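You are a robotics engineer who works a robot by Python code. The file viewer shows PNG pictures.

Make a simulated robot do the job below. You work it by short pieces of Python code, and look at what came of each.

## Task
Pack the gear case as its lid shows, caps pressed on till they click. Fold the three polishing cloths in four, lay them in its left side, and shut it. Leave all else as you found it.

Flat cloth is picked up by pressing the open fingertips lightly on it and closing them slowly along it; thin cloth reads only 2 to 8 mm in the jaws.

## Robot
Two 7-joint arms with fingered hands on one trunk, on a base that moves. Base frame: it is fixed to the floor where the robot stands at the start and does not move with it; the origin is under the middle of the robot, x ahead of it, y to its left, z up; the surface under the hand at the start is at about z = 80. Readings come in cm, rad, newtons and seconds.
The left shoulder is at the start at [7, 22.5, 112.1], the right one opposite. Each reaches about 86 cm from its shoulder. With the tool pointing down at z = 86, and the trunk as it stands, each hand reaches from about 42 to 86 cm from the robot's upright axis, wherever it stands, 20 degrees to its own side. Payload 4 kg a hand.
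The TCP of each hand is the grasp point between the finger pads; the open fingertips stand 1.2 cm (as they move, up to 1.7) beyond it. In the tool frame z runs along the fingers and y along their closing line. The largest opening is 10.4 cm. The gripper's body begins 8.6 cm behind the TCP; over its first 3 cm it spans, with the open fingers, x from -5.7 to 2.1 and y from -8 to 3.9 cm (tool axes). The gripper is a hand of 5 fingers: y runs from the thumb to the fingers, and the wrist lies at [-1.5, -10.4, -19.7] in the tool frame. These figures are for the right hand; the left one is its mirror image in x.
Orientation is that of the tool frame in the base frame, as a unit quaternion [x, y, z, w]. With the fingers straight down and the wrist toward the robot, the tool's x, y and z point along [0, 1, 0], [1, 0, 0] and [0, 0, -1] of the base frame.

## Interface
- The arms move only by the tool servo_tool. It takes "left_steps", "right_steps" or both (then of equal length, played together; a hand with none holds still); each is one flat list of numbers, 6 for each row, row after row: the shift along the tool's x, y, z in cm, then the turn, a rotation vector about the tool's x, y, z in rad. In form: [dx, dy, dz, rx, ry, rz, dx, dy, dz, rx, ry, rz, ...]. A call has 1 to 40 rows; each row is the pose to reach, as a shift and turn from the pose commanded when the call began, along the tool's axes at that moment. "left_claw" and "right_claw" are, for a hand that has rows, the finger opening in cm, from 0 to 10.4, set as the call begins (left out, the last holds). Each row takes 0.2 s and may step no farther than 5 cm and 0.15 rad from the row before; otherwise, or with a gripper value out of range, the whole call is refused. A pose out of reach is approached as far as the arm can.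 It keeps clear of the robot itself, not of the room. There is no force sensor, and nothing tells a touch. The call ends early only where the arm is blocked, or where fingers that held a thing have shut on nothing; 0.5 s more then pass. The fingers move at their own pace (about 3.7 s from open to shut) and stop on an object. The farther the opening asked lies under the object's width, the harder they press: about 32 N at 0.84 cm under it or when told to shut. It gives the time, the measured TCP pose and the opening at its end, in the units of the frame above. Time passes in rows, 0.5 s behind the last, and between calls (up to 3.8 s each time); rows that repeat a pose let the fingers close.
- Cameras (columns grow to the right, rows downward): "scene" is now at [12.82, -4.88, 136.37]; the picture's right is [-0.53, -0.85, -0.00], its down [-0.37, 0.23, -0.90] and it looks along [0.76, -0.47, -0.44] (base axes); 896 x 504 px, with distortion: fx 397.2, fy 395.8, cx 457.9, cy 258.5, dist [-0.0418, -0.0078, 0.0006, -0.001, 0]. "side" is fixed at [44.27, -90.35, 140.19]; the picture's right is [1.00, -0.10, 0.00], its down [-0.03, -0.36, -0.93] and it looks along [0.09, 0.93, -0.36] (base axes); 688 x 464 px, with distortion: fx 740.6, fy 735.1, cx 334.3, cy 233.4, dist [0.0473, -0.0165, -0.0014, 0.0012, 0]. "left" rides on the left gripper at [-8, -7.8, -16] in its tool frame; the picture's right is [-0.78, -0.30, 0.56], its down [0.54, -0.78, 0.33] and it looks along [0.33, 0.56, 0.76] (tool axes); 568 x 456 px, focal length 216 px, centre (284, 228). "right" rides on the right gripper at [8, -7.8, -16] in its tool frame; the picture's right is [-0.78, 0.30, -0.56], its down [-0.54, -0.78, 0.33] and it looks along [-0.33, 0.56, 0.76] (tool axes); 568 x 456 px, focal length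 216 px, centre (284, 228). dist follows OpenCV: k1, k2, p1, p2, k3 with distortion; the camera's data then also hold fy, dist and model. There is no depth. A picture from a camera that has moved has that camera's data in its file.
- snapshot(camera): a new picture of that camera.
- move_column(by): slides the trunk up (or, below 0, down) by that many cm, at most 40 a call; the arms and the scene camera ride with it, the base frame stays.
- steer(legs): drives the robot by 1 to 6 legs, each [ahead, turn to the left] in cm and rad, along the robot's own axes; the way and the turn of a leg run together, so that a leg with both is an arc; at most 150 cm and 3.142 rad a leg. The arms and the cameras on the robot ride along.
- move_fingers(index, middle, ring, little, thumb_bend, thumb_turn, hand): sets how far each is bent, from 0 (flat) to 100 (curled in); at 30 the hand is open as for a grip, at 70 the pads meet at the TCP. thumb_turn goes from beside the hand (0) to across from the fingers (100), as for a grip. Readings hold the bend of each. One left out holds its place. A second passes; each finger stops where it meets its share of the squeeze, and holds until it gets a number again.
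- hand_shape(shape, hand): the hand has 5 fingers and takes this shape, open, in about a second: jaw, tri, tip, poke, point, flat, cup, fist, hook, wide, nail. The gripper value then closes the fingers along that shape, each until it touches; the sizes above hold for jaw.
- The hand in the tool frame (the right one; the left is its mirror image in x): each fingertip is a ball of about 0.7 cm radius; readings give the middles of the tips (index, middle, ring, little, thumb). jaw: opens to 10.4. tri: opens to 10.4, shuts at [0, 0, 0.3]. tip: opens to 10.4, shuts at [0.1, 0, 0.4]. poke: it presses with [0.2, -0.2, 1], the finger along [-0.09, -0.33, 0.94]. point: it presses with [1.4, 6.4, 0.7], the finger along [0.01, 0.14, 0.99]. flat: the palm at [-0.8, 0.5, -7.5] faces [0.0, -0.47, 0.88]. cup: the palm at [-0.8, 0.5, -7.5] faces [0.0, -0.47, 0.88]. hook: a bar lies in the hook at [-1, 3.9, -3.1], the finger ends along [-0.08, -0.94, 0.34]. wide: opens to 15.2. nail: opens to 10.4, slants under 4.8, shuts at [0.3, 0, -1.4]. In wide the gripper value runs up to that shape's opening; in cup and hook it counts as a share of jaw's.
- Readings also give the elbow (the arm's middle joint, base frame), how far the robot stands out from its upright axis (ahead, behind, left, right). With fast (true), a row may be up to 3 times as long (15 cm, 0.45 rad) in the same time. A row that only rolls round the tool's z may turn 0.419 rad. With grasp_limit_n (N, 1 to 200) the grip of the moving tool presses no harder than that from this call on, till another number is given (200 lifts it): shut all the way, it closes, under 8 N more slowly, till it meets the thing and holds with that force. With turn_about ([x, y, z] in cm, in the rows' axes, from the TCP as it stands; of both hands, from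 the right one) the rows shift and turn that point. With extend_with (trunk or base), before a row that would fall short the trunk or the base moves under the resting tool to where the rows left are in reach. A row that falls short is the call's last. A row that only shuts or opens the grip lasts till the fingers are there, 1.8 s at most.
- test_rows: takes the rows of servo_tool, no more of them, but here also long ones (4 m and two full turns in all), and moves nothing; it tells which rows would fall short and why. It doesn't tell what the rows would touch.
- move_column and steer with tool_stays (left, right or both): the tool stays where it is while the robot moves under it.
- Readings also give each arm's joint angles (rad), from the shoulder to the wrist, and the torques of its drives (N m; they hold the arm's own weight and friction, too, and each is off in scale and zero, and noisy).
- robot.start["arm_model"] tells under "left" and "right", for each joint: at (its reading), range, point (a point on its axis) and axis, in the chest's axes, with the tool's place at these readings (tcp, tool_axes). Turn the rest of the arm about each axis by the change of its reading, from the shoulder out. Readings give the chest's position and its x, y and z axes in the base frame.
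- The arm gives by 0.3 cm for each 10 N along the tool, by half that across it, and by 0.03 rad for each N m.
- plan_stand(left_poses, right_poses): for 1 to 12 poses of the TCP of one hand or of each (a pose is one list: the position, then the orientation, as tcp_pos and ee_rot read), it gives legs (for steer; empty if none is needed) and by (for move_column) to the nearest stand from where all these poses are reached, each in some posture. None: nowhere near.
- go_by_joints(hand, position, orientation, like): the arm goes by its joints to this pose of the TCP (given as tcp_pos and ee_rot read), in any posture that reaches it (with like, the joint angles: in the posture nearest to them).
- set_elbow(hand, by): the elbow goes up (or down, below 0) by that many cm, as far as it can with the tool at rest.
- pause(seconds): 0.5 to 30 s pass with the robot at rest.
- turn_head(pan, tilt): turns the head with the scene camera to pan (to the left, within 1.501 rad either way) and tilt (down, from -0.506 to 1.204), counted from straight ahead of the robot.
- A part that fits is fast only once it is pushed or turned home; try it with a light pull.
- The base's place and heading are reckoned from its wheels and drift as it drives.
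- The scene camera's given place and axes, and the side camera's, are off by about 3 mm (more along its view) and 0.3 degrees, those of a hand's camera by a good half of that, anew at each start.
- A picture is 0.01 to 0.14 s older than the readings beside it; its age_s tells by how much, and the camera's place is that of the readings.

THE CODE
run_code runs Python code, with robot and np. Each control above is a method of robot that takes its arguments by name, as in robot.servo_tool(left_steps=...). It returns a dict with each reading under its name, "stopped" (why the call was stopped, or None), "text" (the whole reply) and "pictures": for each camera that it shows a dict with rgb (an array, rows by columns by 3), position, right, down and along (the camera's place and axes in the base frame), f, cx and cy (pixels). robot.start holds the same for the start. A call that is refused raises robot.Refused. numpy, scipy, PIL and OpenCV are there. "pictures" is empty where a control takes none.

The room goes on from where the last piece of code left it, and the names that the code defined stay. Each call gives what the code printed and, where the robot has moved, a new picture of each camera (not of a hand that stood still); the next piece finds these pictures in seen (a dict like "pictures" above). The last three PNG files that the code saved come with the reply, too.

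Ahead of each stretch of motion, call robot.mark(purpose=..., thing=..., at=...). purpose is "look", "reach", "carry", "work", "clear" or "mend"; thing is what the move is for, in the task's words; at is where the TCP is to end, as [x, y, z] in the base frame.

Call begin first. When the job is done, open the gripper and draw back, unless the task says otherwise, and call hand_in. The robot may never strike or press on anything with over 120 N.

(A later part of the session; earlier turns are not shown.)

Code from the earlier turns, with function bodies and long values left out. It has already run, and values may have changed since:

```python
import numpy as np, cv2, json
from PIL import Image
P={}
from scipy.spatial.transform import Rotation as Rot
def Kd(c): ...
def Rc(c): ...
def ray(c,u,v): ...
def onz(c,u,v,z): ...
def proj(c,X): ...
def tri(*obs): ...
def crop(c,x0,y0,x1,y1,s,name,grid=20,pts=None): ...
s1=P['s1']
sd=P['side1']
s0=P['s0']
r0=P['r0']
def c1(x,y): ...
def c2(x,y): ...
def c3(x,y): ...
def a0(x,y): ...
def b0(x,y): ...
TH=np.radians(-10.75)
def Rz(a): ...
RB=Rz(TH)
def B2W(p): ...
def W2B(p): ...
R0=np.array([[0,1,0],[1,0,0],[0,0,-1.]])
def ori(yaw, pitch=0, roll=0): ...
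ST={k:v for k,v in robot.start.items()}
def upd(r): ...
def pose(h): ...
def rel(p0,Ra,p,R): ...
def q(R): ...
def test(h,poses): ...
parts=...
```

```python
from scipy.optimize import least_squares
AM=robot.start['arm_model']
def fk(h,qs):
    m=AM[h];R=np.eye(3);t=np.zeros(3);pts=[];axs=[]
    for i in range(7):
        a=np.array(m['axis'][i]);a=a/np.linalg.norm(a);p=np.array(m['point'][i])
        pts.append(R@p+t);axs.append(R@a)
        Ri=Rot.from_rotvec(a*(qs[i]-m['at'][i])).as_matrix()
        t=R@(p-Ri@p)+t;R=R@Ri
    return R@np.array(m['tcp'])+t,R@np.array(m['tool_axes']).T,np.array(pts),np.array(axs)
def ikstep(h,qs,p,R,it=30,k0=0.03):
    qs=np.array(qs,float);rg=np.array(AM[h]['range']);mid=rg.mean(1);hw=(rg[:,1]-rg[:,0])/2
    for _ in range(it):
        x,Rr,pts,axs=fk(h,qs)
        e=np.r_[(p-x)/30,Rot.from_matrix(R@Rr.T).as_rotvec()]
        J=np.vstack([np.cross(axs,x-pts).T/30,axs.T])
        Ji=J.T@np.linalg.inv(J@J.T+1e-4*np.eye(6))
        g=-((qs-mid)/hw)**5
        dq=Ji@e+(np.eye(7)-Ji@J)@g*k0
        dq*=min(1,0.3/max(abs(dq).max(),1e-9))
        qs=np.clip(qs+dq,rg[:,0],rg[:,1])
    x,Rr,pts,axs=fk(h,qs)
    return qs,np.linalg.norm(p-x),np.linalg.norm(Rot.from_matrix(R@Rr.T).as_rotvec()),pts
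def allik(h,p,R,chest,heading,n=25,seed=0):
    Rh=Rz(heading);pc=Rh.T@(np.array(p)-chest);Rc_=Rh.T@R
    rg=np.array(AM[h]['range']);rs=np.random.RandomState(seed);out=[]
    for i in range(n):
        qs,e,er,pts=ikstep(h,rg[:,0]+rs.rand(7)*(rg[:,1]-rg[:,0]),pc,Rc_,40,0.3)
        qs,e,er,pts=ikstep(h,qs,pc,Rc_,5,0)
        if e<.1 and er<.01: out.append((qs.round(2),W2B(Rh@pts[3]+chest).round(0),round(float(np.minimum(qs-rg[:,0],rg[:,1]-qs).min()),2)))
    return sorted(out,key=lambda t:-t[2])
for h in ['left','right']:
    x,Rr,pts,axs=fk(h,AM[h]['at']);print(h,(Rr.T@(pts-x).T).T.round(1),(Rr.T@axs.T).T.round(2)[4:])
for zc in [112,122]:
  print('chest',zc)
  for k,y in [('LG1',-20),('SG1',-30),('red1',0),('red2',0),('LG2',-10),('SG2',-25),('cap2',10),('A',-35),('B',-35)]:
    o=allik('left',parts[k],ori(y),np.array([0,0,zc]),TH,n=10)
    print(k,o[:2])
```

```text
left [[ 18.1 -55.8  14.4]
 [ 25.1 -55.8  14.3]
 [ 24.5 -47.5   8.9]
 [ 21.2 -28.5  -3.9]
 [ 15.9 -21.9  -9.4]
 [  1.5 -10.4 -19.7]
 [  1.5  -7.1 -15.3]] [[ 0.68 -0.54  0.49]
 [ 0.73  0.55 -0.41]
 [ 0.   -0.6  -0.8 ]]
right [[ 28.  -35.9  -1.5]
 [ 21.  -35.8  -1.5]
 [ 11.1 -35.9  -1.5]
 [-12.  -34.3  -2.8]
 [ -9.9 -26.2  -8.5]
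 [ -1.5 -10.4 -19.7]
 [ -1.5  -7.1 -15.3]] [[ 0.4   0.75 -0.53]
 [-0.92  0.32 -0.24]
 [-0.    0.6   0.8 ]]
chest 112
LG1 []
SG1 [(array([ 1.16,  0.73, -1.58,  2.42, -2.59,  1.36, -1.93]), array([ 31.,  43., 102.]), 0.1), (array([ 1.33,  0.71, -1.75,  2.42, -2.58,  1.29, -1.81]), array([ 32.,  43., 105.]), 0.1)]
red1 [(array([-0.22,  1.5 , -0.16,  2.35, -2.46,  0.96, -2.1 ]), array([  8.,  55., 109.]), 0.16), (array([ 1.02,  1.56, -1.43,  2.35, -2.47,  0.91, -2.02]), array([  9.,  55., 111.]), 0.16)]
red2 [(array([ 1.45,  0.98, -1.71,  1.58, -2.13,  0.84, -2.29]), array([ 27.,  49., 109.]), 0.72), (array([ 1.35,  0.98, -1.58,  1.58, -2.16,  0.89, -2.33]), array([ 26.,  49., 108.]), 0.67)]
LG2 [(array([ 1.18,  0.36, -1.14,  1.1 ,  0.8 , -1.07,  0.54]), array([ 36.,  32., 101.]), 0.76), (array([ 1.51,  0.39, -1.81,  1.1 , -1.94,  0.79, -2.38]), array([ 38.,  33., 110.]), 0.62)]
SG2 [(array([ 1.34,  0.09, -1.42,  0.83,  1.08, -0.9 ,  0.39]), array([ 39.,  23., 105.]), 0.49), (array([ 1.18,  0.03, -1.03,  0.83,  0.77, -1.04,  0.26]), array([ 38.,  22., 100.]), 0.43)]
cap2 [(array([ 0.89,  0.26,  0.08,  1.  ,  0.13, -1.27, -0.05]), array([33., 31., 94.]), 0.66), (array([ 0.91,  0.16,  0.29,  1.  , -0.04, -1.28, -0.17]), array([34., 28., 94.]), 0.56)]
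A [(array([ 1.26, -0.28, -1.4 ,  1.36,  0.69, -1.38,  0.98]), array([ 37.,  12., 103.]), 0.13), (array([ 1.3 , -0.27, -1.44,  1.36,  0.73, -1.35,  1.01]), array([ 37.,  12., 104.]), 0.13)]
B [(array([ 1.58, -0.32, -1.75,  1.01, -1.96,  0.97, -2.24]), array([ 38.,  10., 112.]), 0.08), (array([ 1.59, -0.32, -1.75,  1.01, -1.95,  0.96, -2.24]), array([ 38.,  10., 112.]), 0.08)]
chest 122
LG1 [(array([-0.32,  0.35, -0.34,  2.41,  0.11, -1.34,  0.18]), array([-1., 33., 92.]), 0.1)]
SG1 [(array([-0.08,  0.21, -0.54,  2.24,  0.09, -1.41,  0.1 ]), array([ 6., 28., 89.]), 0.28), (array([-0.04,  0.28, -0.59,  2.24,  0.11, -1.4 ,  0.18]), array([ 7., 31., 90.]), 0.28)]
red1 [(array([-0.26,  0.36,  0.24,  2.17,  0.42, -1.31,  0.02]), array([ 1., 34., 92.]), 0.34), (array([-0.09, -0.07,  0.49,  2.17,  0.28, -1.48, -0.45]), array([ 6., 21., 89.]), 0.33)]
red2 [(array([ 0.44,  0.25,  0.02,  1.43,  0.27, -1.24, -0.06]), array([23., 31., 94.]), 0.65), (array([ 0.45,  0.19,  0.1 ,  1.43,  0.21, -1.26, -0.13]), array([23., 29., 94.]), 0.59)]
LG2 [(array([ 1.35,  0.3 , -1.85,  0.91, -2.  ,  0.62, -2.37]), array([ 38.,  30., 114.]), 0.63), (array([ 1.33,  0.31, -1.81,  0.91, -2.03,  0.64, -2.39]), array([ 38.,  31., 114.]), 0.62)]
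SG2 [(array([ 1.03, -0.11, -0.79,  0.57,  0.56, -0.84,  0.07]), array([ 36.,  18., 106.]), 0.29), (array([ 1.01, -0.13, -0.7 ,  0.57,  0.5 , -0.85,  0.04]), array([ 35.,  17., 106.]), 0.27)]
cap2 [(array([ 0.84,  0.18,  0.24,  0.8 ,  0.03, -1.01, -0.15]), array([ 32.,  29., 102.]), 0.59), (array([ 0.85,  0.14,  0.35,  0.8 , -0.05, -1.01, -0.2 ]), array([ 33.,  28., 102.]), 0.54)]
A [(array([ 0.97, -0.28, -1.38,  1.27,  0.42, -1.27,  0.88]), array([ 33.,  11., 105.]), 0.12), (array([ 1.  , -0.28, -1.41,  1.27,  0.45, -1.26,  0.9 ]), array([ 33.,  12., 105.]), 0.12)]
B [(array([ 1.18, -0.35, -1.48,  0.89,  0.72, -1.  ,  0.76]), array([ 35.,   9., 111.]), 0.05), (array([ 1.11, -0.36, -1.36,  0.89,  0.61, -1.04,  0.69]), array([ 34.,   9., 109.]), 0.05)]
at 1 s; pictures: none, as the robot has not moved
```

```python
NAT={'left':[0.6,0.3,-0.4,1.5,0.3,-1.25,0.2],'right':[0.6,0.3,0.4,1.5,-0.3,-1.25,-0.2]}
def natik(h,p,R,chest,heading,q0=None):
    Rh=Rz(heading);pc=Rh.T@(np.array(p)-chest);Rc_=Rh.T@R;rg=np.array(AM[h]['range'])
    qs,e,er,pts=ikstep(h,NAT[h] if q0 is None else q0,pc,Rc_,30,0.2)
    qs,e,er,pts=ikstep(h,qs,pc,Rc_,5,0)
    mg=np.minimum(qs-rg[:,0],rg[:,1]-qs)
    return (round(float(mg.min()),2) if e<.15 and er<.01 else -round(float(e),1)),int(mg.argmin())+1,qs,(Rh@pts.T).T+chest
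tasks=[('LG1',-45,0),('LG1',-45,5),('SG1',-45,5),('red1',0,5),('red2',-10,0),('LG2',-20,0),('SG2',-78,0),('cap2',10,0),('A',-45,-4),('A',-45,6),('B',-45,-4),('B',-45,6)]
for hd in [-15,-22,-28,-35]:
  for zc in [112,117,122]:
    print(hd,zc,[ (k,)+natik('left',np.array(parts[k])+[0,0,dz],ori(y),np.array([0,0,zc]),np.radians(hd))[:2] for k,y,dz in tasks])
def axz(c,u,v,xy):
    o,w=ray(c,u,v);t=((np.array(xy)-o[:2])@w[:2])/(w[:2]@w[:2]);return (o+t*w).round(2)
print(axz(s1,*c1(751,841),[48.97,-36.05]),axz(s0,*a0(767,680),[48.97,-36.05]),axz(s1,*c1(804,1046),[40.35,-34.35]),axz(s0,*a0(873,860),[40.35,-34.35]))
```

```text
-15 112 [('LG1', -3.2, 4), ('LG1', -5.3, 4), ('SG1', 0.03, 4), ('red1', 0.08, 4), ('red2', 0.71, 6), ('LG2', 0.71, 2), ('SG2', -1.4, 4), ('cap2', 0.76, 6), ('A', 0.23, 2), ('A', 0.24, 2), ('B', 0.19, 2), ('B', 0.19, 2)]
-15 117 [('LG1', 0.01, 4), ('LG1', -3.2, 4), ('SG1', 0.08, 4), ('red1', 0.13, 4), ('red2', 0.8, 6), ('LG2', 0.68, 2), ('SG2', -2.5, 4), ('cap2', 0.88, 6), ('A', 0.23, 2), ('A', 0.24, 2), ('B', 0.17, 2), ('B', 0.19, 2)]
-15 122 [('LG1', 0.13, 4), ('LG1', 0.01, 4), ('SG1', 0.16, 4), ('red1', 0.2, 4), ('red2', 0.91, 6), ('LG2', 0.65, 2), ('SG2', -4.2, 4), ('cap2', 0.88, 4), ('A', 0.22, 2), ('A', 0.23, 2), ('B', 0.14, 2), ('B', 0.19, 2)]
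-22 112 [('LG1', -6.5, 4), ('LG1', -8.9, 4), ('SG1', -2.4, 4), ('red1', 0.02, 4), ('red2', 0.75, 6), ('LG2', 0.71, 6), ('SG2', 0.58, 4), ('cap2', 0.74, 6), ('A', 0.35, 2), ('A', 0.37, 2), ('B', 0.33, 2), ('B', 0.35, 2)]
-22 117 [('LG1', -2.4, 4), ('LG1', -6.5, 4), ('SG1', -0.4, 4), ('red1', 0.08, 4), ('red2', 0.84, 6), ('LG2', 0.82, 6), ('SG2', 0.43, 4), ('cap2', 0.85, 6), ('A', 0.34, 2), ('A', 0.36, 2), ('B', 0.32, 2), ('B', 0.34, 2)]
-22 122 [('LG1', 0.07, 4), ('LG1', -2.4, 4), ('SG1', 0.07, 4), ('red1', 0.16, 4), ('red2', 0.94, 6), ('LG2', 0.79, 2), ('SG2', -1.0, 4), ('cap2', 0.97, 6), ('A', 0.33, 2), ('A', 0.35, 2), ('B', 0.3, 2), ('B', 0.33, 2)]
-28 112 [('LG1', -8.5, 4), ('LG1', -10.6, 4), ('SG1', -5.3, 4), ('red1', 0.0, 4), ('red2', 0.74, 4), ('LG2', 0.69, 6), ('SG2', 0.68, 6), ('cap2', 0.75, 6), ('A', 0.45, 2), ('A', 0.44, 6), ('B', 0.44, 2), ('B', 0.47, 2)]
-28 117 [('LG1', -4.4, 4), ('LG1', -8.5, 4), ('SG1', -3.2, 4), ('red1', 0.05, 4), ('red2', 0.81, 4), ('LG2', 0.79, 6), ('SG2', 0.72, 4), ('cap2', 0.85, 6), ('A', 0.43, 2), ('A', 0.46, 6), ('B', 0.43, 2), ('B', 0.46, 2)]
-28 122 [('LG1', 0.03, 4), ('LG1', -4.4, 4), ('SG1', 0.01, 4), ('red1', 0.13, 4), ('red2', 0.89, 4), ('LG2', 0.91, 2), ('SG2', 0.56, 4), ('cap2', 0.97, 6), ('A', 0.42, 2), ('A', 0.45, 2), ('B', 0.41, 2), ('B', 0.44, 2)]
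-35 112 [('LG1', -9.8, 4), ('LG1', -11.6, 4), ('SG1', -9.2, 4), ('red1', -0.4, 4), ('red2', 0.69, 4), ('LG2', 0.7, 6), ('SG2', 0.67, 6), ('cap2', 0.78, 6), ('A', 0.43, 6), ('A', 0.36, 6), ('B', 0.57, 2), ('B', 0.46, 6)]
-35 117 [('LG1', -5.9, 4), ('LG1', -9.8, 4), ('SG1', -6.7, 4), ('red1', 0.04, 4), ('red2', 0.75, 4), ('LG2', 0.79, 6), ('SG2', 0.74, 6), ('cap2', 0.88, 6), ('A', 0.52, 6), ('A', 0.37, 6), ('B', 0.54, 2), ('B', 0.51, 6)]
-35 122 [('LG1', -0.2, 4), ('LG1', -5.9, 4), ('SG1', -2.5, 4), ('red1', 0.13, 4), ('red2', 0.83, 4), ('LG2', 0.91, 6), ('SG2', 0.81, 6), ('cap2', 0.99, 6), ('A', 0.51, 2), ('A', 0.43, 6), ('B', 0.52, 2), ('B', 0.57, 2)]
[ 49.18 -35.84  83.  ] [ 49.06 -35.94  83.33] [ 40.52 -34.22  82.87] [ 40.39 -34.32  83.  ]
at 1 s; pictures: none, as the robot has not moved
```

```python
hd=np.radians(-20);chest=np.array([0,0,124.])
qa=np.array(ST['left_joint angles'])
for tgt,y in [([45,5,128],-30),([44,8,112],-40),([42,8,100],-45)]:
    m,j,qb,pts=natik('left',B2W(tgt),ori(y),chest,hd)
    print(tgt,m,j,qb.round(2))
    for t in np.linspace(0,1,9):
        x,R,pts,_=fk('left',qa+(qb-qa)*t)
        print('  ',W2B(Rz(hd)@x+chest).round(0),W2B(Rz(hd)@pts[5]+chest).round(0),W2B(Rz(hd)@pts[3]+chest).round(0))
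print([ (k,)+natik('left',np.array(parts[k])+[0,0,dz],ori(y),chest,hd)[:2] for k,y,dz in tasks])
```

```text
[45, 5, 128] 0.41 6 [ 2.02  0.81 -1.25  2.05  1.63 -1.6   0.94]
   [ 62. -13. 138.] [ 51.  -9. 158.] [ 37.  13. 142.]
   [ 56. -23. 143.] [ 51.  -7. 158.] [ 38.  16. 142.]
   [ 50. -26. 153.] [ 50.  -4. 157.] [ 39.  20. 141.]
   [ 49. -23. 164.] [ 49.  -2. 156.] [ 39.  23. 141.]
   [ 53. -16. 168.] [ 47.   1. 155.] [ 39.  27. 140.]
   [ 59. -11. 163.] [ 45.   4. 154.] [ 39.  30. 139.]
   [ 61.  -6. 152.] [ 42.   7. 152.] [ 38.  34. 138.]
   [ 55.  -2. 139.] [ 40.   9. 150.] [ 37.  37. 136.]
   [ 45.   5. 128.] [ 37.  12. 148.] [ 35.  40. 135.]
[44, 8, 112] 0.15 4 [ 1.27  0.98 -0.92  2.36  1.28 -1.51  0.75]
   [ 62. -13. 138.] [ 51.  -9. 158.] [ 37.  13. 142.]
   [ 57. -22. 139.] [ 53.  -7. 154.] [ 39.  17. 139.]
   [ 52. -26. 146.] [ 54.  -4. 151.] [ 41.  21. 136.]
   [ 53. -21. 154.] [ 53.  -0. 147.] [ 42.  25. 133.]
   [ 58. -14. 156.] [ 52.   3. 144.] [ 42.  29. 129.]
   [ 64.  -8. 149.] [ 49.   7. 140.] [ 41.  33. 126.]
   [ 64.  -3. 137.] [ 46.  10. 137.] [ 39.  37. 123.]
   [ 57.   1. 123.] [ 42.  13. 134.] [ 37.  41. 121.]
   [ 44.   8. 112.] [ 37.  16. 132.] [ 34.  44. 119.]
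[42, 8, 100] 0.08 4 [ 0.6   0.9  -0.66  2.44  0.91 -1.45  0.52]
   [ 62. -13. 138.] [ 51.  -9. 158.] [ 37.  13. 142.]
   [ 58. -23. 135.] [ 55.  -7. 151.] [ 41.  16. 137.]
   [ 54. -26. 139.] [ 56.  -5. 144.] [ 43.  20. 131.]
   [ 55. -23. 145.] [ 56.  -1. 138.] [ 43.  24. 125.]
   [ 61. -15. 144.] [ 54.   3. 132.] [ 42.  28. 119.]
   [ 66.  -7. 136.] [ 51.   7. 128.] [ 40.  32. 114.]
   [ 65.  -2. 122.] [ 47.  10. 124.] [ 36.  36. 110.]
   [ 57.   2. 109.] [ 42.  14. 121.] [ 32.  40. 108.]
   [ 42.   8. 100.] [ 36.  16. 120.] [ 28.  44. 107.]
[('LG1', 0.14, 4), ('LG1', 0.01, 4), ('SG1', 0.14, 4), ('red1', 0.21, 4), ('red2', 0.98, 6), ('LG2', 0.74, 2), ('SG2', -2.8, 4), ('cap2', 0.94, 4), ('A', 0.3, 2), ('A', 0.32, 2), ('B', 0.24, 2), ('B', 0.29, 2)]
at 1 s; pictures: none, as the robot has not moved
```

```python
def brief(r):
    upd(r)
    print('stopped',r['stopped'],'clock',r.get('clock'),'chest',r.get('chest position'),r.get('robot x, y, heading'))
    for h in ['left','right']:
        if h+'_tcp_pos' in r: print(' ',h,'B',W2B(r[h+'_tcp_pos']).round(2),'w',r[h+'_gripper_width'],'q',r[h+'_joint angles'],'elb',W2B(r[h+'_elbow']).round(0))
    return r
def L(x): return [float(round(v,4)) for v in x]
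robot.mark(purpose="reach",thing="large gear",at=L(parts['LG1']))
brief(robot.move_column(by=14))
brief(robot.steer(legs=[[0,-0.345]]))
chest=np.array(ST['chest position']);hd=ST['robot x, y, heading'][2]
m,j,qb,pts=natik('left',B2W([45,5,128]),ori(-35),chest,hd,q0=[1.5,0.8,-0.8,2.05,1.2,-1.6,0.7]);print(m,qb)
r=brief(robot.go_by_joints(hand='left',position=L(B2W([45,5,128])),orientation=q(ori(-35)),like=L(qb)))
```

```text
stopped None clock 3.6 chest [0.08, -0.04, 126.15] [-0.1, 0.09, -0.005]
  left B [ 62.29   9.07 140.31] w 10.37 q [2.147, -0.056, -1.388, 0.712, -1.754, 1.637, -2.386] elb [ 30.  25. 144.]
  right B [ 50.29 -34.75 124.57] w 10.37 q [0.473, 1.573, 0.148, 1.981, 1.56, -1.548, 0.412] elb [ 19. -53. 127.]
stopped None clock 5.3 chest [0.08, 0.06, 126.15] [0.03, -0.19, -0.342]
  left B [ 61.61 -12.52 140.41] w 10.37 q [2.147, -0.054, -1.388, 0.714, -1.754, 1.639, -2.386] elb [ 37.  13. 144.]
  right B [ 35.37 -49.7  124.6 ] w 10.37 q [0.483, 1.559, 0.148, 1.981, 1.553, -1.562, 0.41] elb [ -0. -56. 127.]
0.42 [ 1.98999887  0.83867749 -1.28889101  2.08972387  1.63149039 -1.50606921
  0.8632925 ]
stopped None clock 10.2 chest [0.01, -0.01, 126.08] [0.03, -0.19, -0.342]
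  left B [ 44.96   4.99 128.  ] w 10.37 q [1.96, 0.84, -1.246, 2.094, 1.618, -1.538, 0.867] elb [ 35.  41. 136.]
  right B [ 35.32 -49.8  124.58] w 10.37 q [0.485, 1.567, 0.141, 1.981, 1.559, -1.555, 0.41] elb [ -0. -56. 127.]
at 10 s; pictures: scene, right, left, side
```

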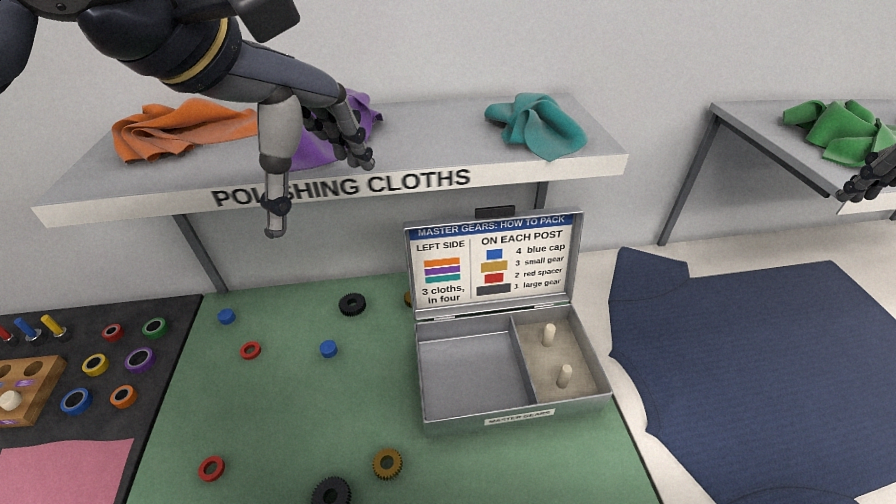

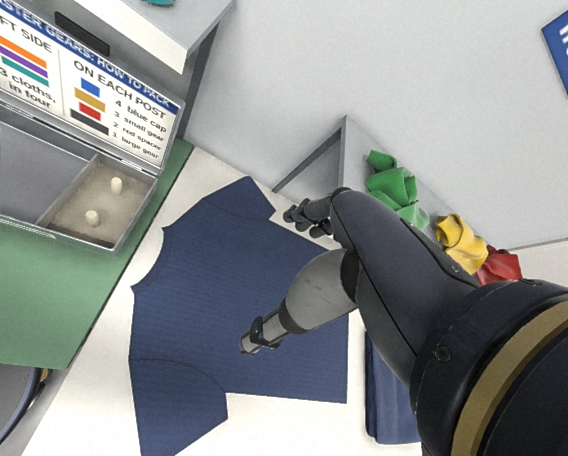

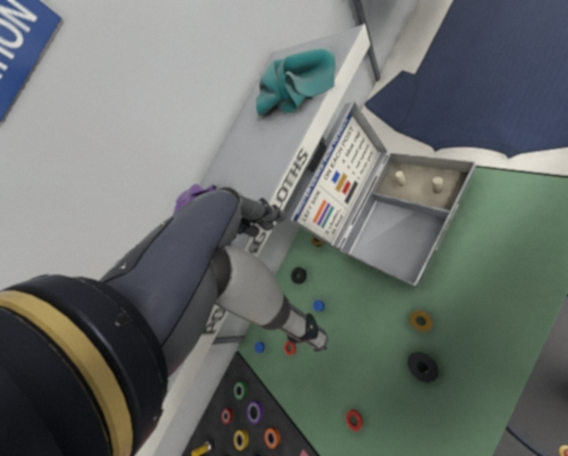

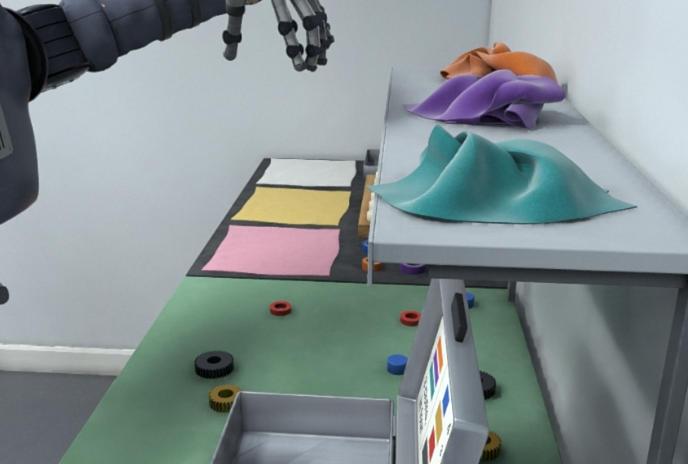

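```python
from scipy.spatial.transform import Slerp
from scipy.interpolate import PchipInterpolator
P['s2']=seen['scene'];P['l2']=seen['left'];P['r2']=seen['right'];P['side2']=seen['side']
CMD={}
def base(h,use_cmd=False):
    if use_cmd and h in CMD: return CMD[h]
    return pose(h)
def curve(p0,Ra,wps,N=400):
    ps=[np.array(p0)]+[np.array(p,float) for p,R in wps];Rs=[Ra]+[R for p,R in wps]
    d=[max(np.linalg.norm(ps[i+1]-ps[i]),30*np.linalg.norm(Rot.from_matrix(Rs[i].T@Rs[i+1]).as_rotvec()),1e-3) for i in range(len(wps))]
    s=np.r_[0,np.cumsum(d)]
    f=PchipInterpolator(s,(RB.T@np.array(ps).T).T,axis=0);sl=Slerp(s,Rot.from_matrix(np.array(Rs)))
    return s,(lambda t:(RB@f(t),sl(min(max(t,0),s[-1])).as_matrix()))
def sample(S,v,v0,v1,acc=1.0):
    # arc positions with a speed ramp (cm per row)
    g=np.linspace(0,S,500);sp=np.minimum(v,np.minimum(np.sqrt(v0**2+2*acc*g),np.sqrt(v1**2+2*acc*0.6*(S-g))))
    T=np.r_[0,np.cumsum(np.diff(g)/((sp[1:]+sp[:-1])/2))];n=max(1,int(np.ceil(T[-1]-1e-6)))
    return np.interp(np.arange(1,n+1)/n*T[-1],T,g)
def mkposes(h,wps,v=3.5,v0=1.0,v1=0.6,use_cmd=False):
    p0,Ra=base(h,use_cmd);s,f=curve(p0,Ra,wps)
    return [f(t) for t in sample(s[-1],v,min(v0,v),min(v1,v))]
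def torows(h,poses,use_cmd=False):
    p0,Ra=base(h,use_cmd);rows=[]
    for p,R in poses: rows+=rel(p0,Ra,p,R)
    return L(rows)
def play(h,poses,claw=None,use_cmd=False,dry=False,quiet=False,**kw):
    rows=torows(h,poses,use_cmd)
    if dry:
        print(len(poses),'rows',robot.test_rows(**{h+'_steps':rows})['text']);return
    a={h+'_steps':rows}
    if claw is not None: a[h+'_claw']=float(claw)
    r=robot.servo_tool(**a,**kw);upd(r);CMD[h]=poses[-1]
    if r['stopped']: print('STOPPED',r['stopped']);CMD.pop(h)
    if not quiet: show(h,poses[-1])
    return r
def show(h,tg=None):
    p,R=pose(h)
    s=f"{h} t={ST['clock']} B={W2B(p).round(2)} w={ST[h+'_gripper_width']} q={np.round(ST[h+'_joint angles'],2)} elb={W2B(ST[h+'_elbow']).round(0)} chest={ST['chest position'][2]}"
    if tg is not None: s+=f" err={W2B(p-tg[0]).round(2)} rerr={W2B(Rot.from_matrix(R@tg[1].T).as_rotvec()).round(3)}"
    print(s)
def go(h,wps,claw=None,v=3.5,v0=1.0,v1=0.6,use_cmd=False,dry=False,hold=0,**kw):
    ps=mkposes(h,wps,v,v0,v1,use_cmd);ps=ps+[ps[-1]]*hold
    return play(h,ps,claw,use_cmd,dry,**kw)
def WP(u,v,z,yaw,pitch=0,roll=0): return (B2W([u,v,z]),ori(yaw,pitch,roll))
robot.mark(purpose="reach",thing="large gear",at=L(parts['LG1']))
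r=upd(robot.hand_shape(shape='tri',hand='left'));print(r['left_fingertips'],r['left_bend'],r['left_gripper_width'])
go('left',[WP(45,6,102,-45),WP(40,10,93,-45),WP(35.5,12.5,87.5,-45)],dry=True)
```

```text
[[-0.75, 5.84, 0.22], [0.9, 5.89, 0.39], [2.55, -0.7, -5.2], [3.53, -0.84, -5.45], [-0.07, -5.95, 0.3]] [31.0, 30.0, 93.0, 92.0, 30.0, 97.0] 10.2
16 rows every row is in reach
left fingertips at the last pose, as now bent (base frame): [[39.6, 0.3, 87.2], [41.0, 1.2, 87.1], [38.7, 7.6, 92.8], [39.5, 8.4, 93.0], [33.7, 10.5, 87.3]]
at 11 s; pictures: scene, side
```

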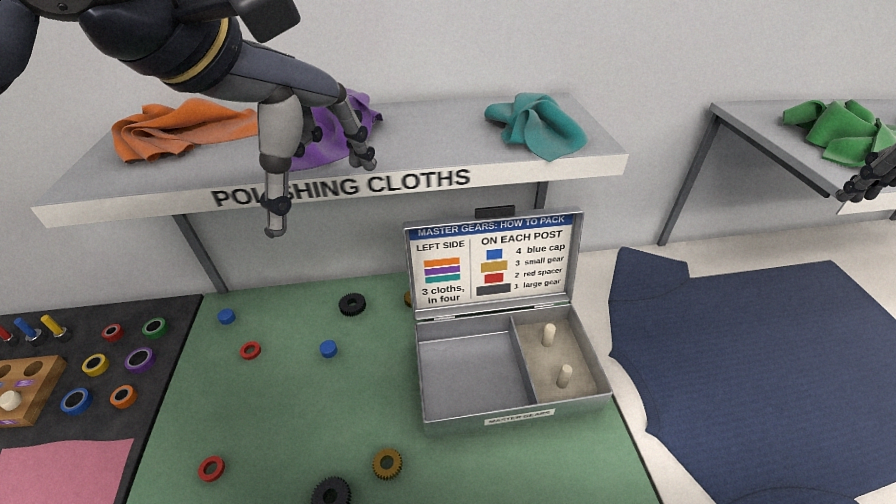

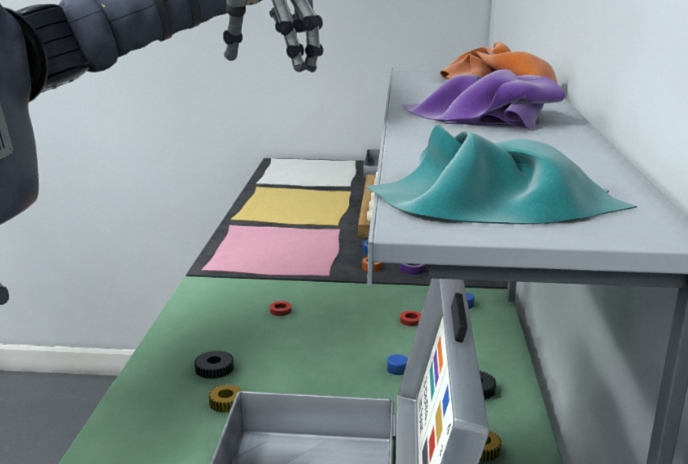

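```python
r=go('left',[WP(45,6,102,-45),WP(40,10,93,-45),WP(34.6,13.2,86.5,-45)],claw=7.8,v=4.2)
print(r['left_fingertips'],r['left_bend'],r['pictures'].keys())
```

```text
left t=14.7 B=[34.3  13.12 86.55] w=7.79 q=[ 0.87  1.26 -1.74  2.42  0.19 -0.78  1.02] elb=[ 24.  50. 118.] chest=126.15 err=[-0.3  -0.08  0.05] rerr=[-0.005  0.002 -0.005]
[[-0.85, 4.56, 0.4], [0.91, 4.53, 0.43], [2.48, -0.73, -5.48], [3.57, -0.84, -6.19], [-0.04, -4.73, 0.23]] [40.0, 40.0, 95.0, 96.0, 40.0, 99.0] dict_keys([])
at 15 s; pictures: scene, left, side
```

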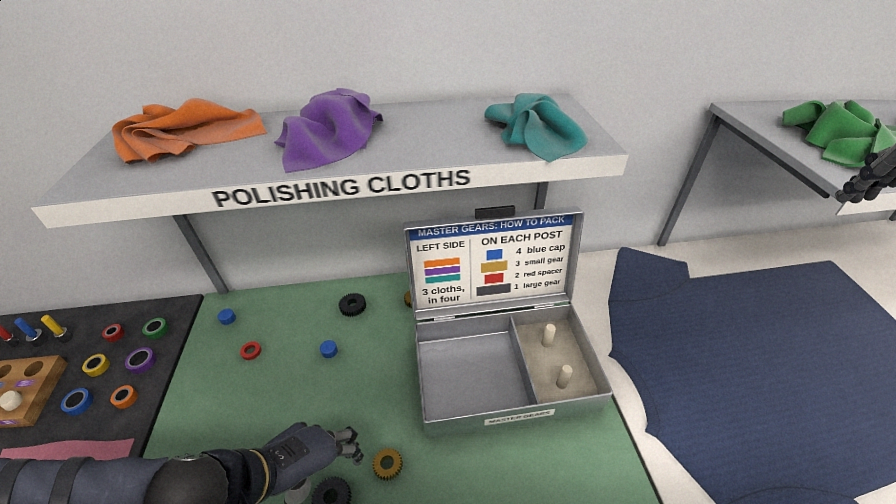

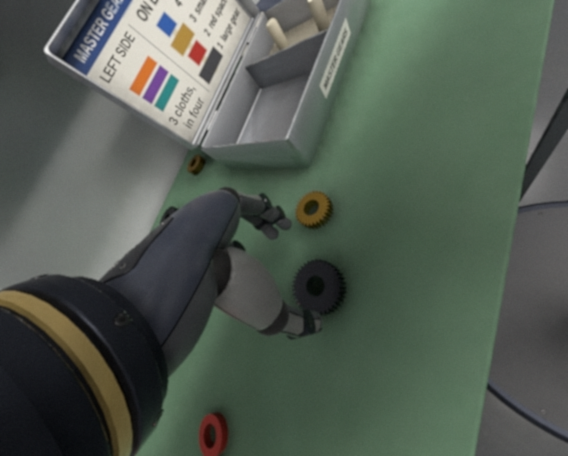

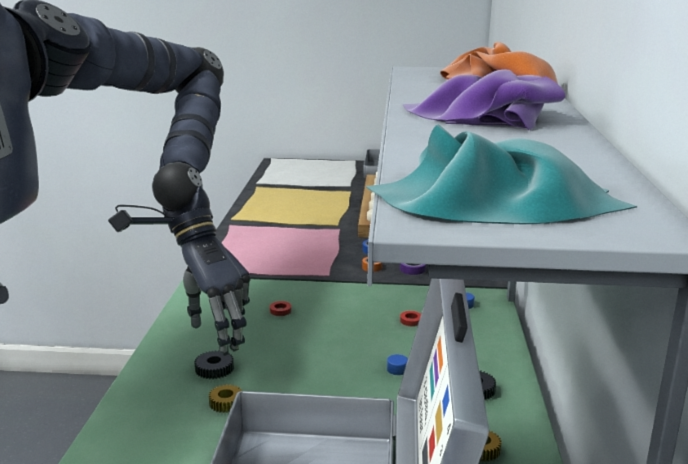

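```python
def keep(n,h='left'):
    for k,t in [('scene','s'),('left','l'),('right','r'),('side','side')]:
        if k in seen: P[t+str(n)]=dict(seen[k]); P[t+str(n)]['pose']={hh:pose(hh) for hh in ['left','right']}
keep(3)
def circ(C,r,n=72,R=np.eye(3)):
    a=np.linspace(0,2*np.pi,n,endpoint=False);return np.array(C,float)+(R@np.array([r*np.cos(a),r*np.sin(a),0*a])).T
def zoom(c,cen,half,s,curves=(),gamma=1.0,lab=True):
    u,v=cen;x0=int(round(u))-half;y0=int(round(v))-half
    pad=cv2.copyMakeBorder(c['rgb'],200,200,200,200,cv2.BORDER_CONSTANT)
    im=pad[y0+200:y0+200+2*half,x0+200:x0+200+2*half]
    im=cv2.resize(im,None,fx=s,fy=s,interpolation=cv2.INTER_CUBIC)
    im=(255*(im/255.)**gamma).astype(np.uint8).copy()
    for X in curves:
        for a,b in proj(c,X): cv2.circle(im,(int(round((a-x0+.5)*s-.5)),int(round((b-y0+.5)*s-.5))),1,(255,0,255),-1)
    if lab:
        st=10 if half<=45 else 20
        for x in range((x0//st+1)*st,x0+2*half,st):
            X=int((x-x0+.5)*s); cv2.line(im,(X,0),(X,6),(255,255,0),1); cv2.putText(im,str(x),(X-12,18),0,0.4,(255,255,0),1)
        for y in range((y0//st+1)*st,y0+2*half,st):
            Y=int((y-y0+.5)*s); cv2.line(im,(0,Y),(6,Y),(255,255,0),1); cv2.putText(im,str(y),(8,Y+4),0,0.4,(255,255,0),1)
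    return im
def save(ims,name,cols=3):
    ims=list(ims)
    H=max(i.shape[0] for i in ims);W=max(i.shape[1] for i in ims)
    ims=[cv2.copyMakeBorder(i,0,H-i.shape[0],0,W-i.shape[1],cv2.BORDER_CONSTANT) for i in ims]
    cols=min(cols,len(ims))
    while len(ims)%cols: ims.append(np.zeros_like(ims[0]))
    Image.fromarray(np.vstack([np.hstack(ims[i:i+cols]) for i in range(0,len(ims),cols)])).save(name)
def cyl(C,r,h,rh=None,R=np.eye(3)):
    C=np.array(C,float);o=[circ(C,r,36,R),circ(C-R[:,2]*h,r,36,R)]
    if rh: o.append(circ(C,rh,24,R))
    return o
sd=P['side2'];l3=P['l3']
ims=[]
for C,r_,h_,rh in [([35.7,7.3,82.45],2.88,1.6,1.05),([37.81,-1.69,82.33],2.3,1.6,1.05),([67.74,19.22,82.09],1.8,1.0,1.05),([62.91,4.48,82.59],1.5,1.6,None)]:
    ims.append(zoom(sd,proj(sd,C)[0],25,9,cyl(C,r_,h_,rh),0.7))
for C,r_,h_,rh in [([35.7,7.3,82.45],2.88,1.6,1.05),([37.81,-1.69,82.33],2.3,1.6,1.05)]:
    ims.append(zoom(l3,proj(l3,C)[0],37,6,cyl(C,r_,h_,rh),0.7))
save(ims,'a.png')
```

```text
at 15 s; pictures: a.png
```

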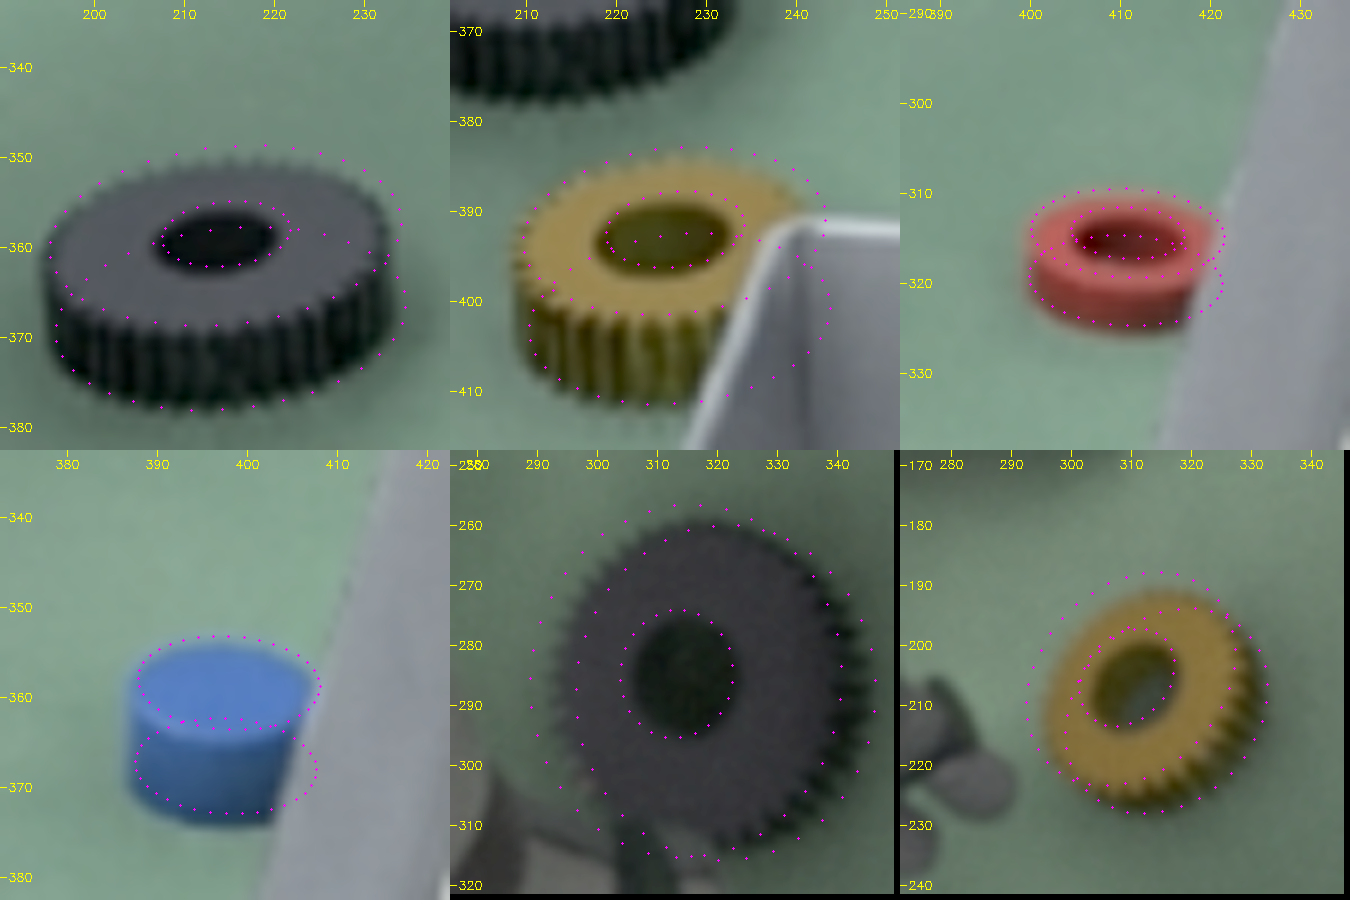

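```python
from scipy.ndimage import map_coordinates,gaussian_filter1d
from scipy.spatial import ConvexHull
def fproj(c,X):
    Y=(np.atleast_2d(X)-c['position'])@Rc(c).T;x=Y[:,0]/Y[:,2];y=Y[:,1]/Y[:,2]
    if 'dist' in c:
        k1,k2,p1,p2,k3=c['dist'];r2=x*x+y*y;k=1+k1*r2+k2*r2*r2
        x,y=x*k+2*p1*x*y+p2*(r2+2*x*x),y*k+p1*(r2+2*y*y)+2*p2*x*y
    return np.c_[c['f']*x+c['cx'],c.get('fy',c['f'])*y+c['cy']]
def adj(c,d,se2=None):
    c=dict(c);R=Rc(c);U,_,Vt=np.linalg.svd(R);R=U@Vt
    p=np.array(c['position'],float)+R.T@d[:3];R=(R.T@Rot.from_rotvec(d[3:6]).as_matrix()).T
    if se2 is not None:
        Z=Rz(se2[2]);p=Z@p+[se2[0],se2[1],0];R=R@Z.T
    c['position']=p;c['right'],c['down'],c['along']=R;return c
def iscol(rgb,k):
    r,g,b=rgb[...,0],rgb[...,1],rgb[...,2]
    if k=='mat': return (g>r*1.12)&(g>b*1.08)&(g>45)
    if k=='LG': return (rgb.max(-1)<100)&(g<r*1.2+6)
    if k=='SG': return (r>b*1.4)&(r>g*0.9)
    if k=='red': return (r>g*1.4)
    if k=='cap': return (b>r*1.4)&(b>g*1.1)
    if k=='post': return (r>120)&(r>=b)
    return np.ones(r.shape,bool)
def edges(c,uv,nrm,W,kin=None,kout=None,minc=14):
    t=np.arange(-W-2,W+2.01,0.25);S=uv[:,None,:]+t[None,:,None]*nrm[:,None,:]
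    im=c['rgb'].astype(float);H,Wd=im.shape[:2]
    pr=np.stack([map_coordinates(im[...,k],[S[...,1],S[...,0]],order=1,mode='nearest') for k in range(3)],-1)
    g=np.linalg.norm(gaussian_filter1d(pr,2.5,axis=1,order=1),axis=-1)*4
    g2=g*np.exp(-0.5*(t/(W*1.0))**2);g2[:,:8]=0;g2[:,-8:]=0;i=g2.argmax(1);ok=np.zeros(len(uv),bool);off=np.zeros(len(uv))
    for n in range(len(uv)):
        j=i[n]
        while 8<j<len(t)-9 and max(g[n,j-1],g[n,j+1])>g[n,j]: j+=1 if g[n,j+1]>g[n,j-1] else -1
        if j<=8 or j>=len(t)-9: continue
        a,b=pr[n,j-7],pr[n,j+7];d=g[n,j-1]-2*g[n,j]+g[n,j+1]
        off[n]=t[j]+(0.25*0.5*(g[n,j-1]-g[n,j+1])/d if d<0 else 0)
        ok[n]=np.linalg.norm(a-b)>minc and iscol(a,kin) and iscol(b,kout) and 3<uv[n,0]<Wd-4 and 3<uv[n,1]<H-4
    return uv+off[:,None]*nrm,ok
ANG=np.linspace(0,2*np.pi,40,endpoint=False)
def ringpts(C,r,a,dz=0,R=None):
    X=np.c_[r*np.cos(a),r*np.sin(a),dz+0*a]
    return C+(X if R is None else X@R.T)
def ringnorm(c,C,r,a,dz=0,R=None):
    uv=fproj(c,ringpts(C,r,a,dz,R));tg=fproj(c,ringpts(C,r,a+.01,dz,R))-uv;n=np.c_[tg[:,1],-tg[:,0]];n/=np.linalg.norm(n,axis=1)[:,None]
    cen=fproj(c,ringpts(C,0,a,dz,R));n*=np.sign(((uv-cen)*n).sum(1))[:,None];return uv,n
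def facing(c,C,r,a,R=None):
    nn=np.c_[np.cos(a),np.sin(a),0*a];nn=nn if R is None else nn@R.T
    v=c['position']-ringpts(C,r,a,0,R);return (nn*v).sum(1)/np.linalg.norm(v,axis=1)
def observe(c,typ,C,dim,W,kout='mat',R=None):
    r,h,rh=dim;out=[];fc=facing(c,C,r,ANG,R)
    for kind,sel,dz in [('top',fc<-0.03,0),('bot',fc>0.03,-h)]:
        a=ANG[sel]
        if len(a)==0: continue
        uv,n=ringnorm(c,C,r,a,dz,R);e,ok=edges(c,uv,n,W,typ,kout);out.append((kind,a[ok],e[ok],n[ok]))
    if rh>0:
        uv,n=ringnorm(c,C,rh,ANG,0,R);e,ok=edges(c,uv,n,min(W,2),None,typ,10);out.append(('hole',ANG[ok],e[ok],n[ok]))
    return out
def resid(c,C,dim,ob,R=None):
    r,h,rh=dim;o=[]
    for kind,a,e,n in ob:
        if len(a): o.append(((fproj(c,ringpts(C,rh if kind=='hole' else r,a,-h if kind=='bot' else 0,R))-e)*n).sum(1))
    return np.concatenate(o) if o else np.zeros(0)
DIM={'LG':[2.78,1.5,0.95],'SG':[2.2,1.55,0.97],'red':[1.75,1.05,0.97],'cap':[1.5,1.6,0]}
OBJ={k:np.array(v[:2],float) for k,v in parts.items() if k not in 'AB'}
MAT=80.5
def typ(k): return k[:-1]
def topC(k): return np.r_[OBJ[k],MAT+DIM[typ(k)][1]]
def localfit(c,k,C=None):
    # image-plane shift search, then edge observations
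    C=topC(k) if C is None else C;dim=DIM[typ(k)];Y=Rc(c)@(C-c['position'])
    if Y[2]<5: return None
    uv=fproj(c,C)[0];H,W=c['rgb'].shape[:2]
    if not(0<uv[0]<W and 0<uv[1]<H) or np.hypot(Y[0],Y[1])/Y[2]>1.7: return None
    c2_=dict(c)
    for Wd in [4,3,2,2]:
        ob=observe(c2_,typ(k),C,dim,Wd);res=resid(c2_,C,dim,ob)
        if len(res)<14: return None
        N=np.vstack([o[3] for o in ob if len(o[1])])
        s=least_squares(lambda x:np.r_[res+N@x,0.2*x],[0,0],loss='soft_l1',f_scale=.5).x
        c2_['cx']=c2_['cx']+s[0];c2_['cy']=c2_['cy']+s[1]
    return ob,(round(c2_['cx']-c['cx'],1),round(c2_['cy']-c['cy'],1),len(res))
OBS=[]
for v in ['s1','s2','side2','l0','l2','l3','s0']:
    s=v+': '
    for k in OBJ:
        o=localfit(P[v],k)
        if o: OBS.append((v,k,o[0]));s+=f'{k}{tuple(map(float,o[1]))} '
    print(s)
```

```text
s1: LG1(-0.9, -3.6, 73.0) SG1(-0.3, -2.7, 75.0) red1(-1.0, -1.4, 69.0) red2(1.1, -0.2, 38.0) cap1(-0.5, -2.5, 39.0) LG2(-0.1, -1.5, 78.0) SG2(-1.3, -0.7, 38.0) cap2(-0.9, -2.5, 39.0) 
s2: LG1(0.1, -4.7, 50.0) SG1(0.7, -3.6, 76.0) red1(0.3, -2.2, 65.0) red2(-0.1, -2.1, 44.0) cap1(0.6, -3.3, 39.0) LG2(0.9, -2.2, 79.0) SG2(0.3, -1.0, 23.0) cap2(0.2, -3.3, 39.0) 
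side2: LG1(-1.3, -1.5, 73.0) SG1(-1.5, -0.6, 61.0) red1(-2.8, -1.5, 73.0) red2(0.1, -1.9, 67.0) cap1(-1.0, -1.6, 21.0) LG2(-2.9, -1.2, 26.0) SG2(-3.6, -1.3, 21.0) 
l0: red1(0.7, -2.1, 55.0) 
l2: LG1(-1.3, -2.7, 76.0) SG1(-0.7, -2.6, 54.0) red1(0.3, -1.5, 51.0) red2(-1.7, -1.3, 31.0) cap1(-0.5, -1.8, 37.0) LG2(0.8, -1.2, 78.0) SG2(0.6, -0.8, 38.0) cap2(-0.7, -1.3, 37.0) 
l3: LG1(-0.4, 0.2, 69.0) SG1(0.4, 0.7, 77.0) LG2(1.2, 2.1, 48.0) SG2(1.6, 1.0, 58.0) 
s0: red2(1.7, -0.5, 37.0) cap1(0.2, -4.2, 39.0) LG2(0.6, -2.7, 79.0) SG2(-0.2, -1.0, 22.0) cap2(-0.2, -4.0, 39.0)
at 15 s; pictures: none, as the robot has not moved
```

```python
EP0={'s0','s1','l0','r0'}
def camname(v): return 'side' if v.startswith('side') else {'s':'scene','l':'left','r':'right'}[v[0]]
CAL={k:np.zeros(6) for k in ['scene','side','left','right']};SE2=np.zeros(3);VN={}
def cam(v,own=True):
    c=P[v] if isinstance(v,str) else None
    n=camname(v);return adj(c,CAL[n]+(VN.get(v,np.zeros(6)) if own else 0),SE2 if (v in EP0 or n=='side') else None)
def bundle(OBS,verbose=True):
    global MAT,SE2
    views=sorted({o[0] for o in OBS});ks=list(OBJ);ts=list(DIM)
    def unpack(x):
        global MAT,SE2
        i=0
        for n in CAL: CAL[n]=x[i:i+6];i+=6
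        SE2=x[i:i+3];i+=3;MAT=x[i];i+=1
        for k in ks: OBJ[k]=x[i:i+2];i+=2
        for t in ts: DIM[t]=list(x[i:i+3]) if t!='cap' else [x[i],x[i+1],0];i+=3
        for v in views: VN[v]=x[i:i+6];i+=6
        return x[i:]
    x0=np.concatenate([CAL[n] for n in CAL]+[SE2,[MAT]]+[OBJ[k] for k in ks]+[DIM[t] for t in ts]+[VN.get(v,np.zeros(6)) for v in views]+[np.zeros(4)])
    def f(x):
        eb=unpack(x);cs={v:cam(v) for v in views};o=[]
        for v,k,ob in OBS:
            r=resid(cs[v],topC(k),DIM[typ(k)],ob)+eb[list(CAL).index(camname(v))]
            r=np.sign(r)*np.sqrt(np.log1p((r/.4)**2));o.append(r*0.45)
        for n in CAL:
            s=1 if n in('scene','side') else .55
            o.append(CAL[n]/(s*np.array([.25,.25,.4,.0045,.0045,.0045])))
        o.append(SE2/[.3,.3,.01]);o.append(eb/.3)
        for v in views: o.append(VN[v]/(np.array([.07]*3+[.0025]*3) if camname(v) in('left','right') else np.array([.04]*3+[.001]*3)))
        return np.concatenate(o)
    s=least_squares(f,x0,x_scale='jac',max_nfev=25);eb=unpack(s.x)
    if verbose:
        cov=np.linalg.pinv(s.jac.T@s.jac)
        print('MAT',MAT.round(3),'+-',np.sqrt(cov[27,27]).round(2),'SE2',SE2.round(4),'eb',eb.round(2))
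        for n in CAL: print(n,CAL[n].round(4))
        print({t:np.round(DIM[t],2).tolist() for t in DIM});print({k:W2B(topC(k)).round(2).tolist() for k in OBJ})
        print([(v,k,round(float(np.median(abs(resid(cam(v),topC(k),DIM[typ(k)],ob)))),2)) for v,k,ob in OBS])
def reobs(pairs):
    O=[]
    for v,k in pairs:
        o=localfit(cam(v),k)
        if o: O.append((v,k,o[0]))
    return O
bundle(OBS,False);PAIRS=[(v,k) for v,k,_ in OBS];OBS=reobs(PAIRS);bundle(OBS)
ims=[]
for v,k in [('side2','LG1'),('side2','red1'),('side2','cap1'),('l3','LG1'),('l3','SG1'),('s1','SG1')]:
    c=cam(v);d=DIM[typ(k)];ims.append(zoom(c,proj(c,topC(k))[0],32,7,cyl(topC(k),d[0],d[1],d[2]),0.7))
save(ims,'a.png')
```

```text
MAT 80.076 +- 0.19 SE2 [ 0.0423 -0.032  -0.0013] eb [-0.04 -0.17 -0.37  0.  ]
scene [ 0.1938  0.14   -0.1062 -0.0031 -0.0022 -0.0003]
side [ 1.350e-01  1.067e-01 -2.980e-01 -2.700e-03  3.400e-03  1.000e-04]
left [-0.0928  0.0538 -0.076  -0.001  -0.      0.0022]
right [-0.  0. -0. -0. -0. -0.]
{'LG': [2.83, 1.55, 1.08], 'SG': [2.28, 1.53, 1.07], 'red': [1.9, 1.0, 1.07], 'cap': [1.6, 1.7, 0.0]}
{'LG1': [34.01, 13.94, 81.63], 'SG1': [37.74, 5.32, 81.61], 'red1': [41.02, 33.62, 81.08], 'red2': [62.92, 31.56, 81.08], 'cap1': [61.53, 16.21, 81.77], 'LG2': [72.7, 11.89, 81.63], 'SG2': [72.32, -1.81, 81.61], 'cap2': [73.34, 38.88, 81.77]}
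[('s1', 'LG1', 0.34), ('s1', 'SG1', 0.17), ('s1', 'red1', 0.07), ('s1', 'red2', 0.41), ('s1', 'cap1', 0.09), ('s1', 'LG2', 0.13), ('s1', 'SG2', 0.07), ('s1', 'cap2', 0.07), ('s2', 'LG1', 0.2), ('s2', 'SG1', 0.16), ('s2', 'red1', 0.07), ('s2', 'red2', 0.42), ('s2', 'cap1', 0.08), ('s2', 'LG2', 0.17), ('s2', 'SG2', 0.39), ('s2', 'cap2', 0.09), ('side2', 'LG1', 0.21), ('side2', 'SG1', 0.13), ('side2', 'red1', 0.19), ('side2', 'red2', 2.21), ('side2', 'cap1', 0.13), ('side2', 'LG2', 0.42), ('side2', 'SG2', 0.23), ('l0', 'red1', 0.41), ('l2', 'LG1', 0.35), ('l2', 'SG1', 0.51), ('l2', 'red1', 0.55), ('l2', 'cap1', 0.26), ('l2', 'LG2', 0.56), ('l2', 'SG2', 0.31), ('l2', 'cap2', 0.31), ('l3', 'LG1', 0.31), ('l3', 'SG1', 0.44), ('l3', 'LG2', 0.72), ('l3', 'SG2', 0.36), ('s0', 'red2', 0.5), ('s0', 'cap1', 0.07), ('s0', 'LG2', 0.18), ('s0', 'SG2', 0.17), ('s0', 'cap2', 0.1)]
at 15 s; pictures: a.png
```

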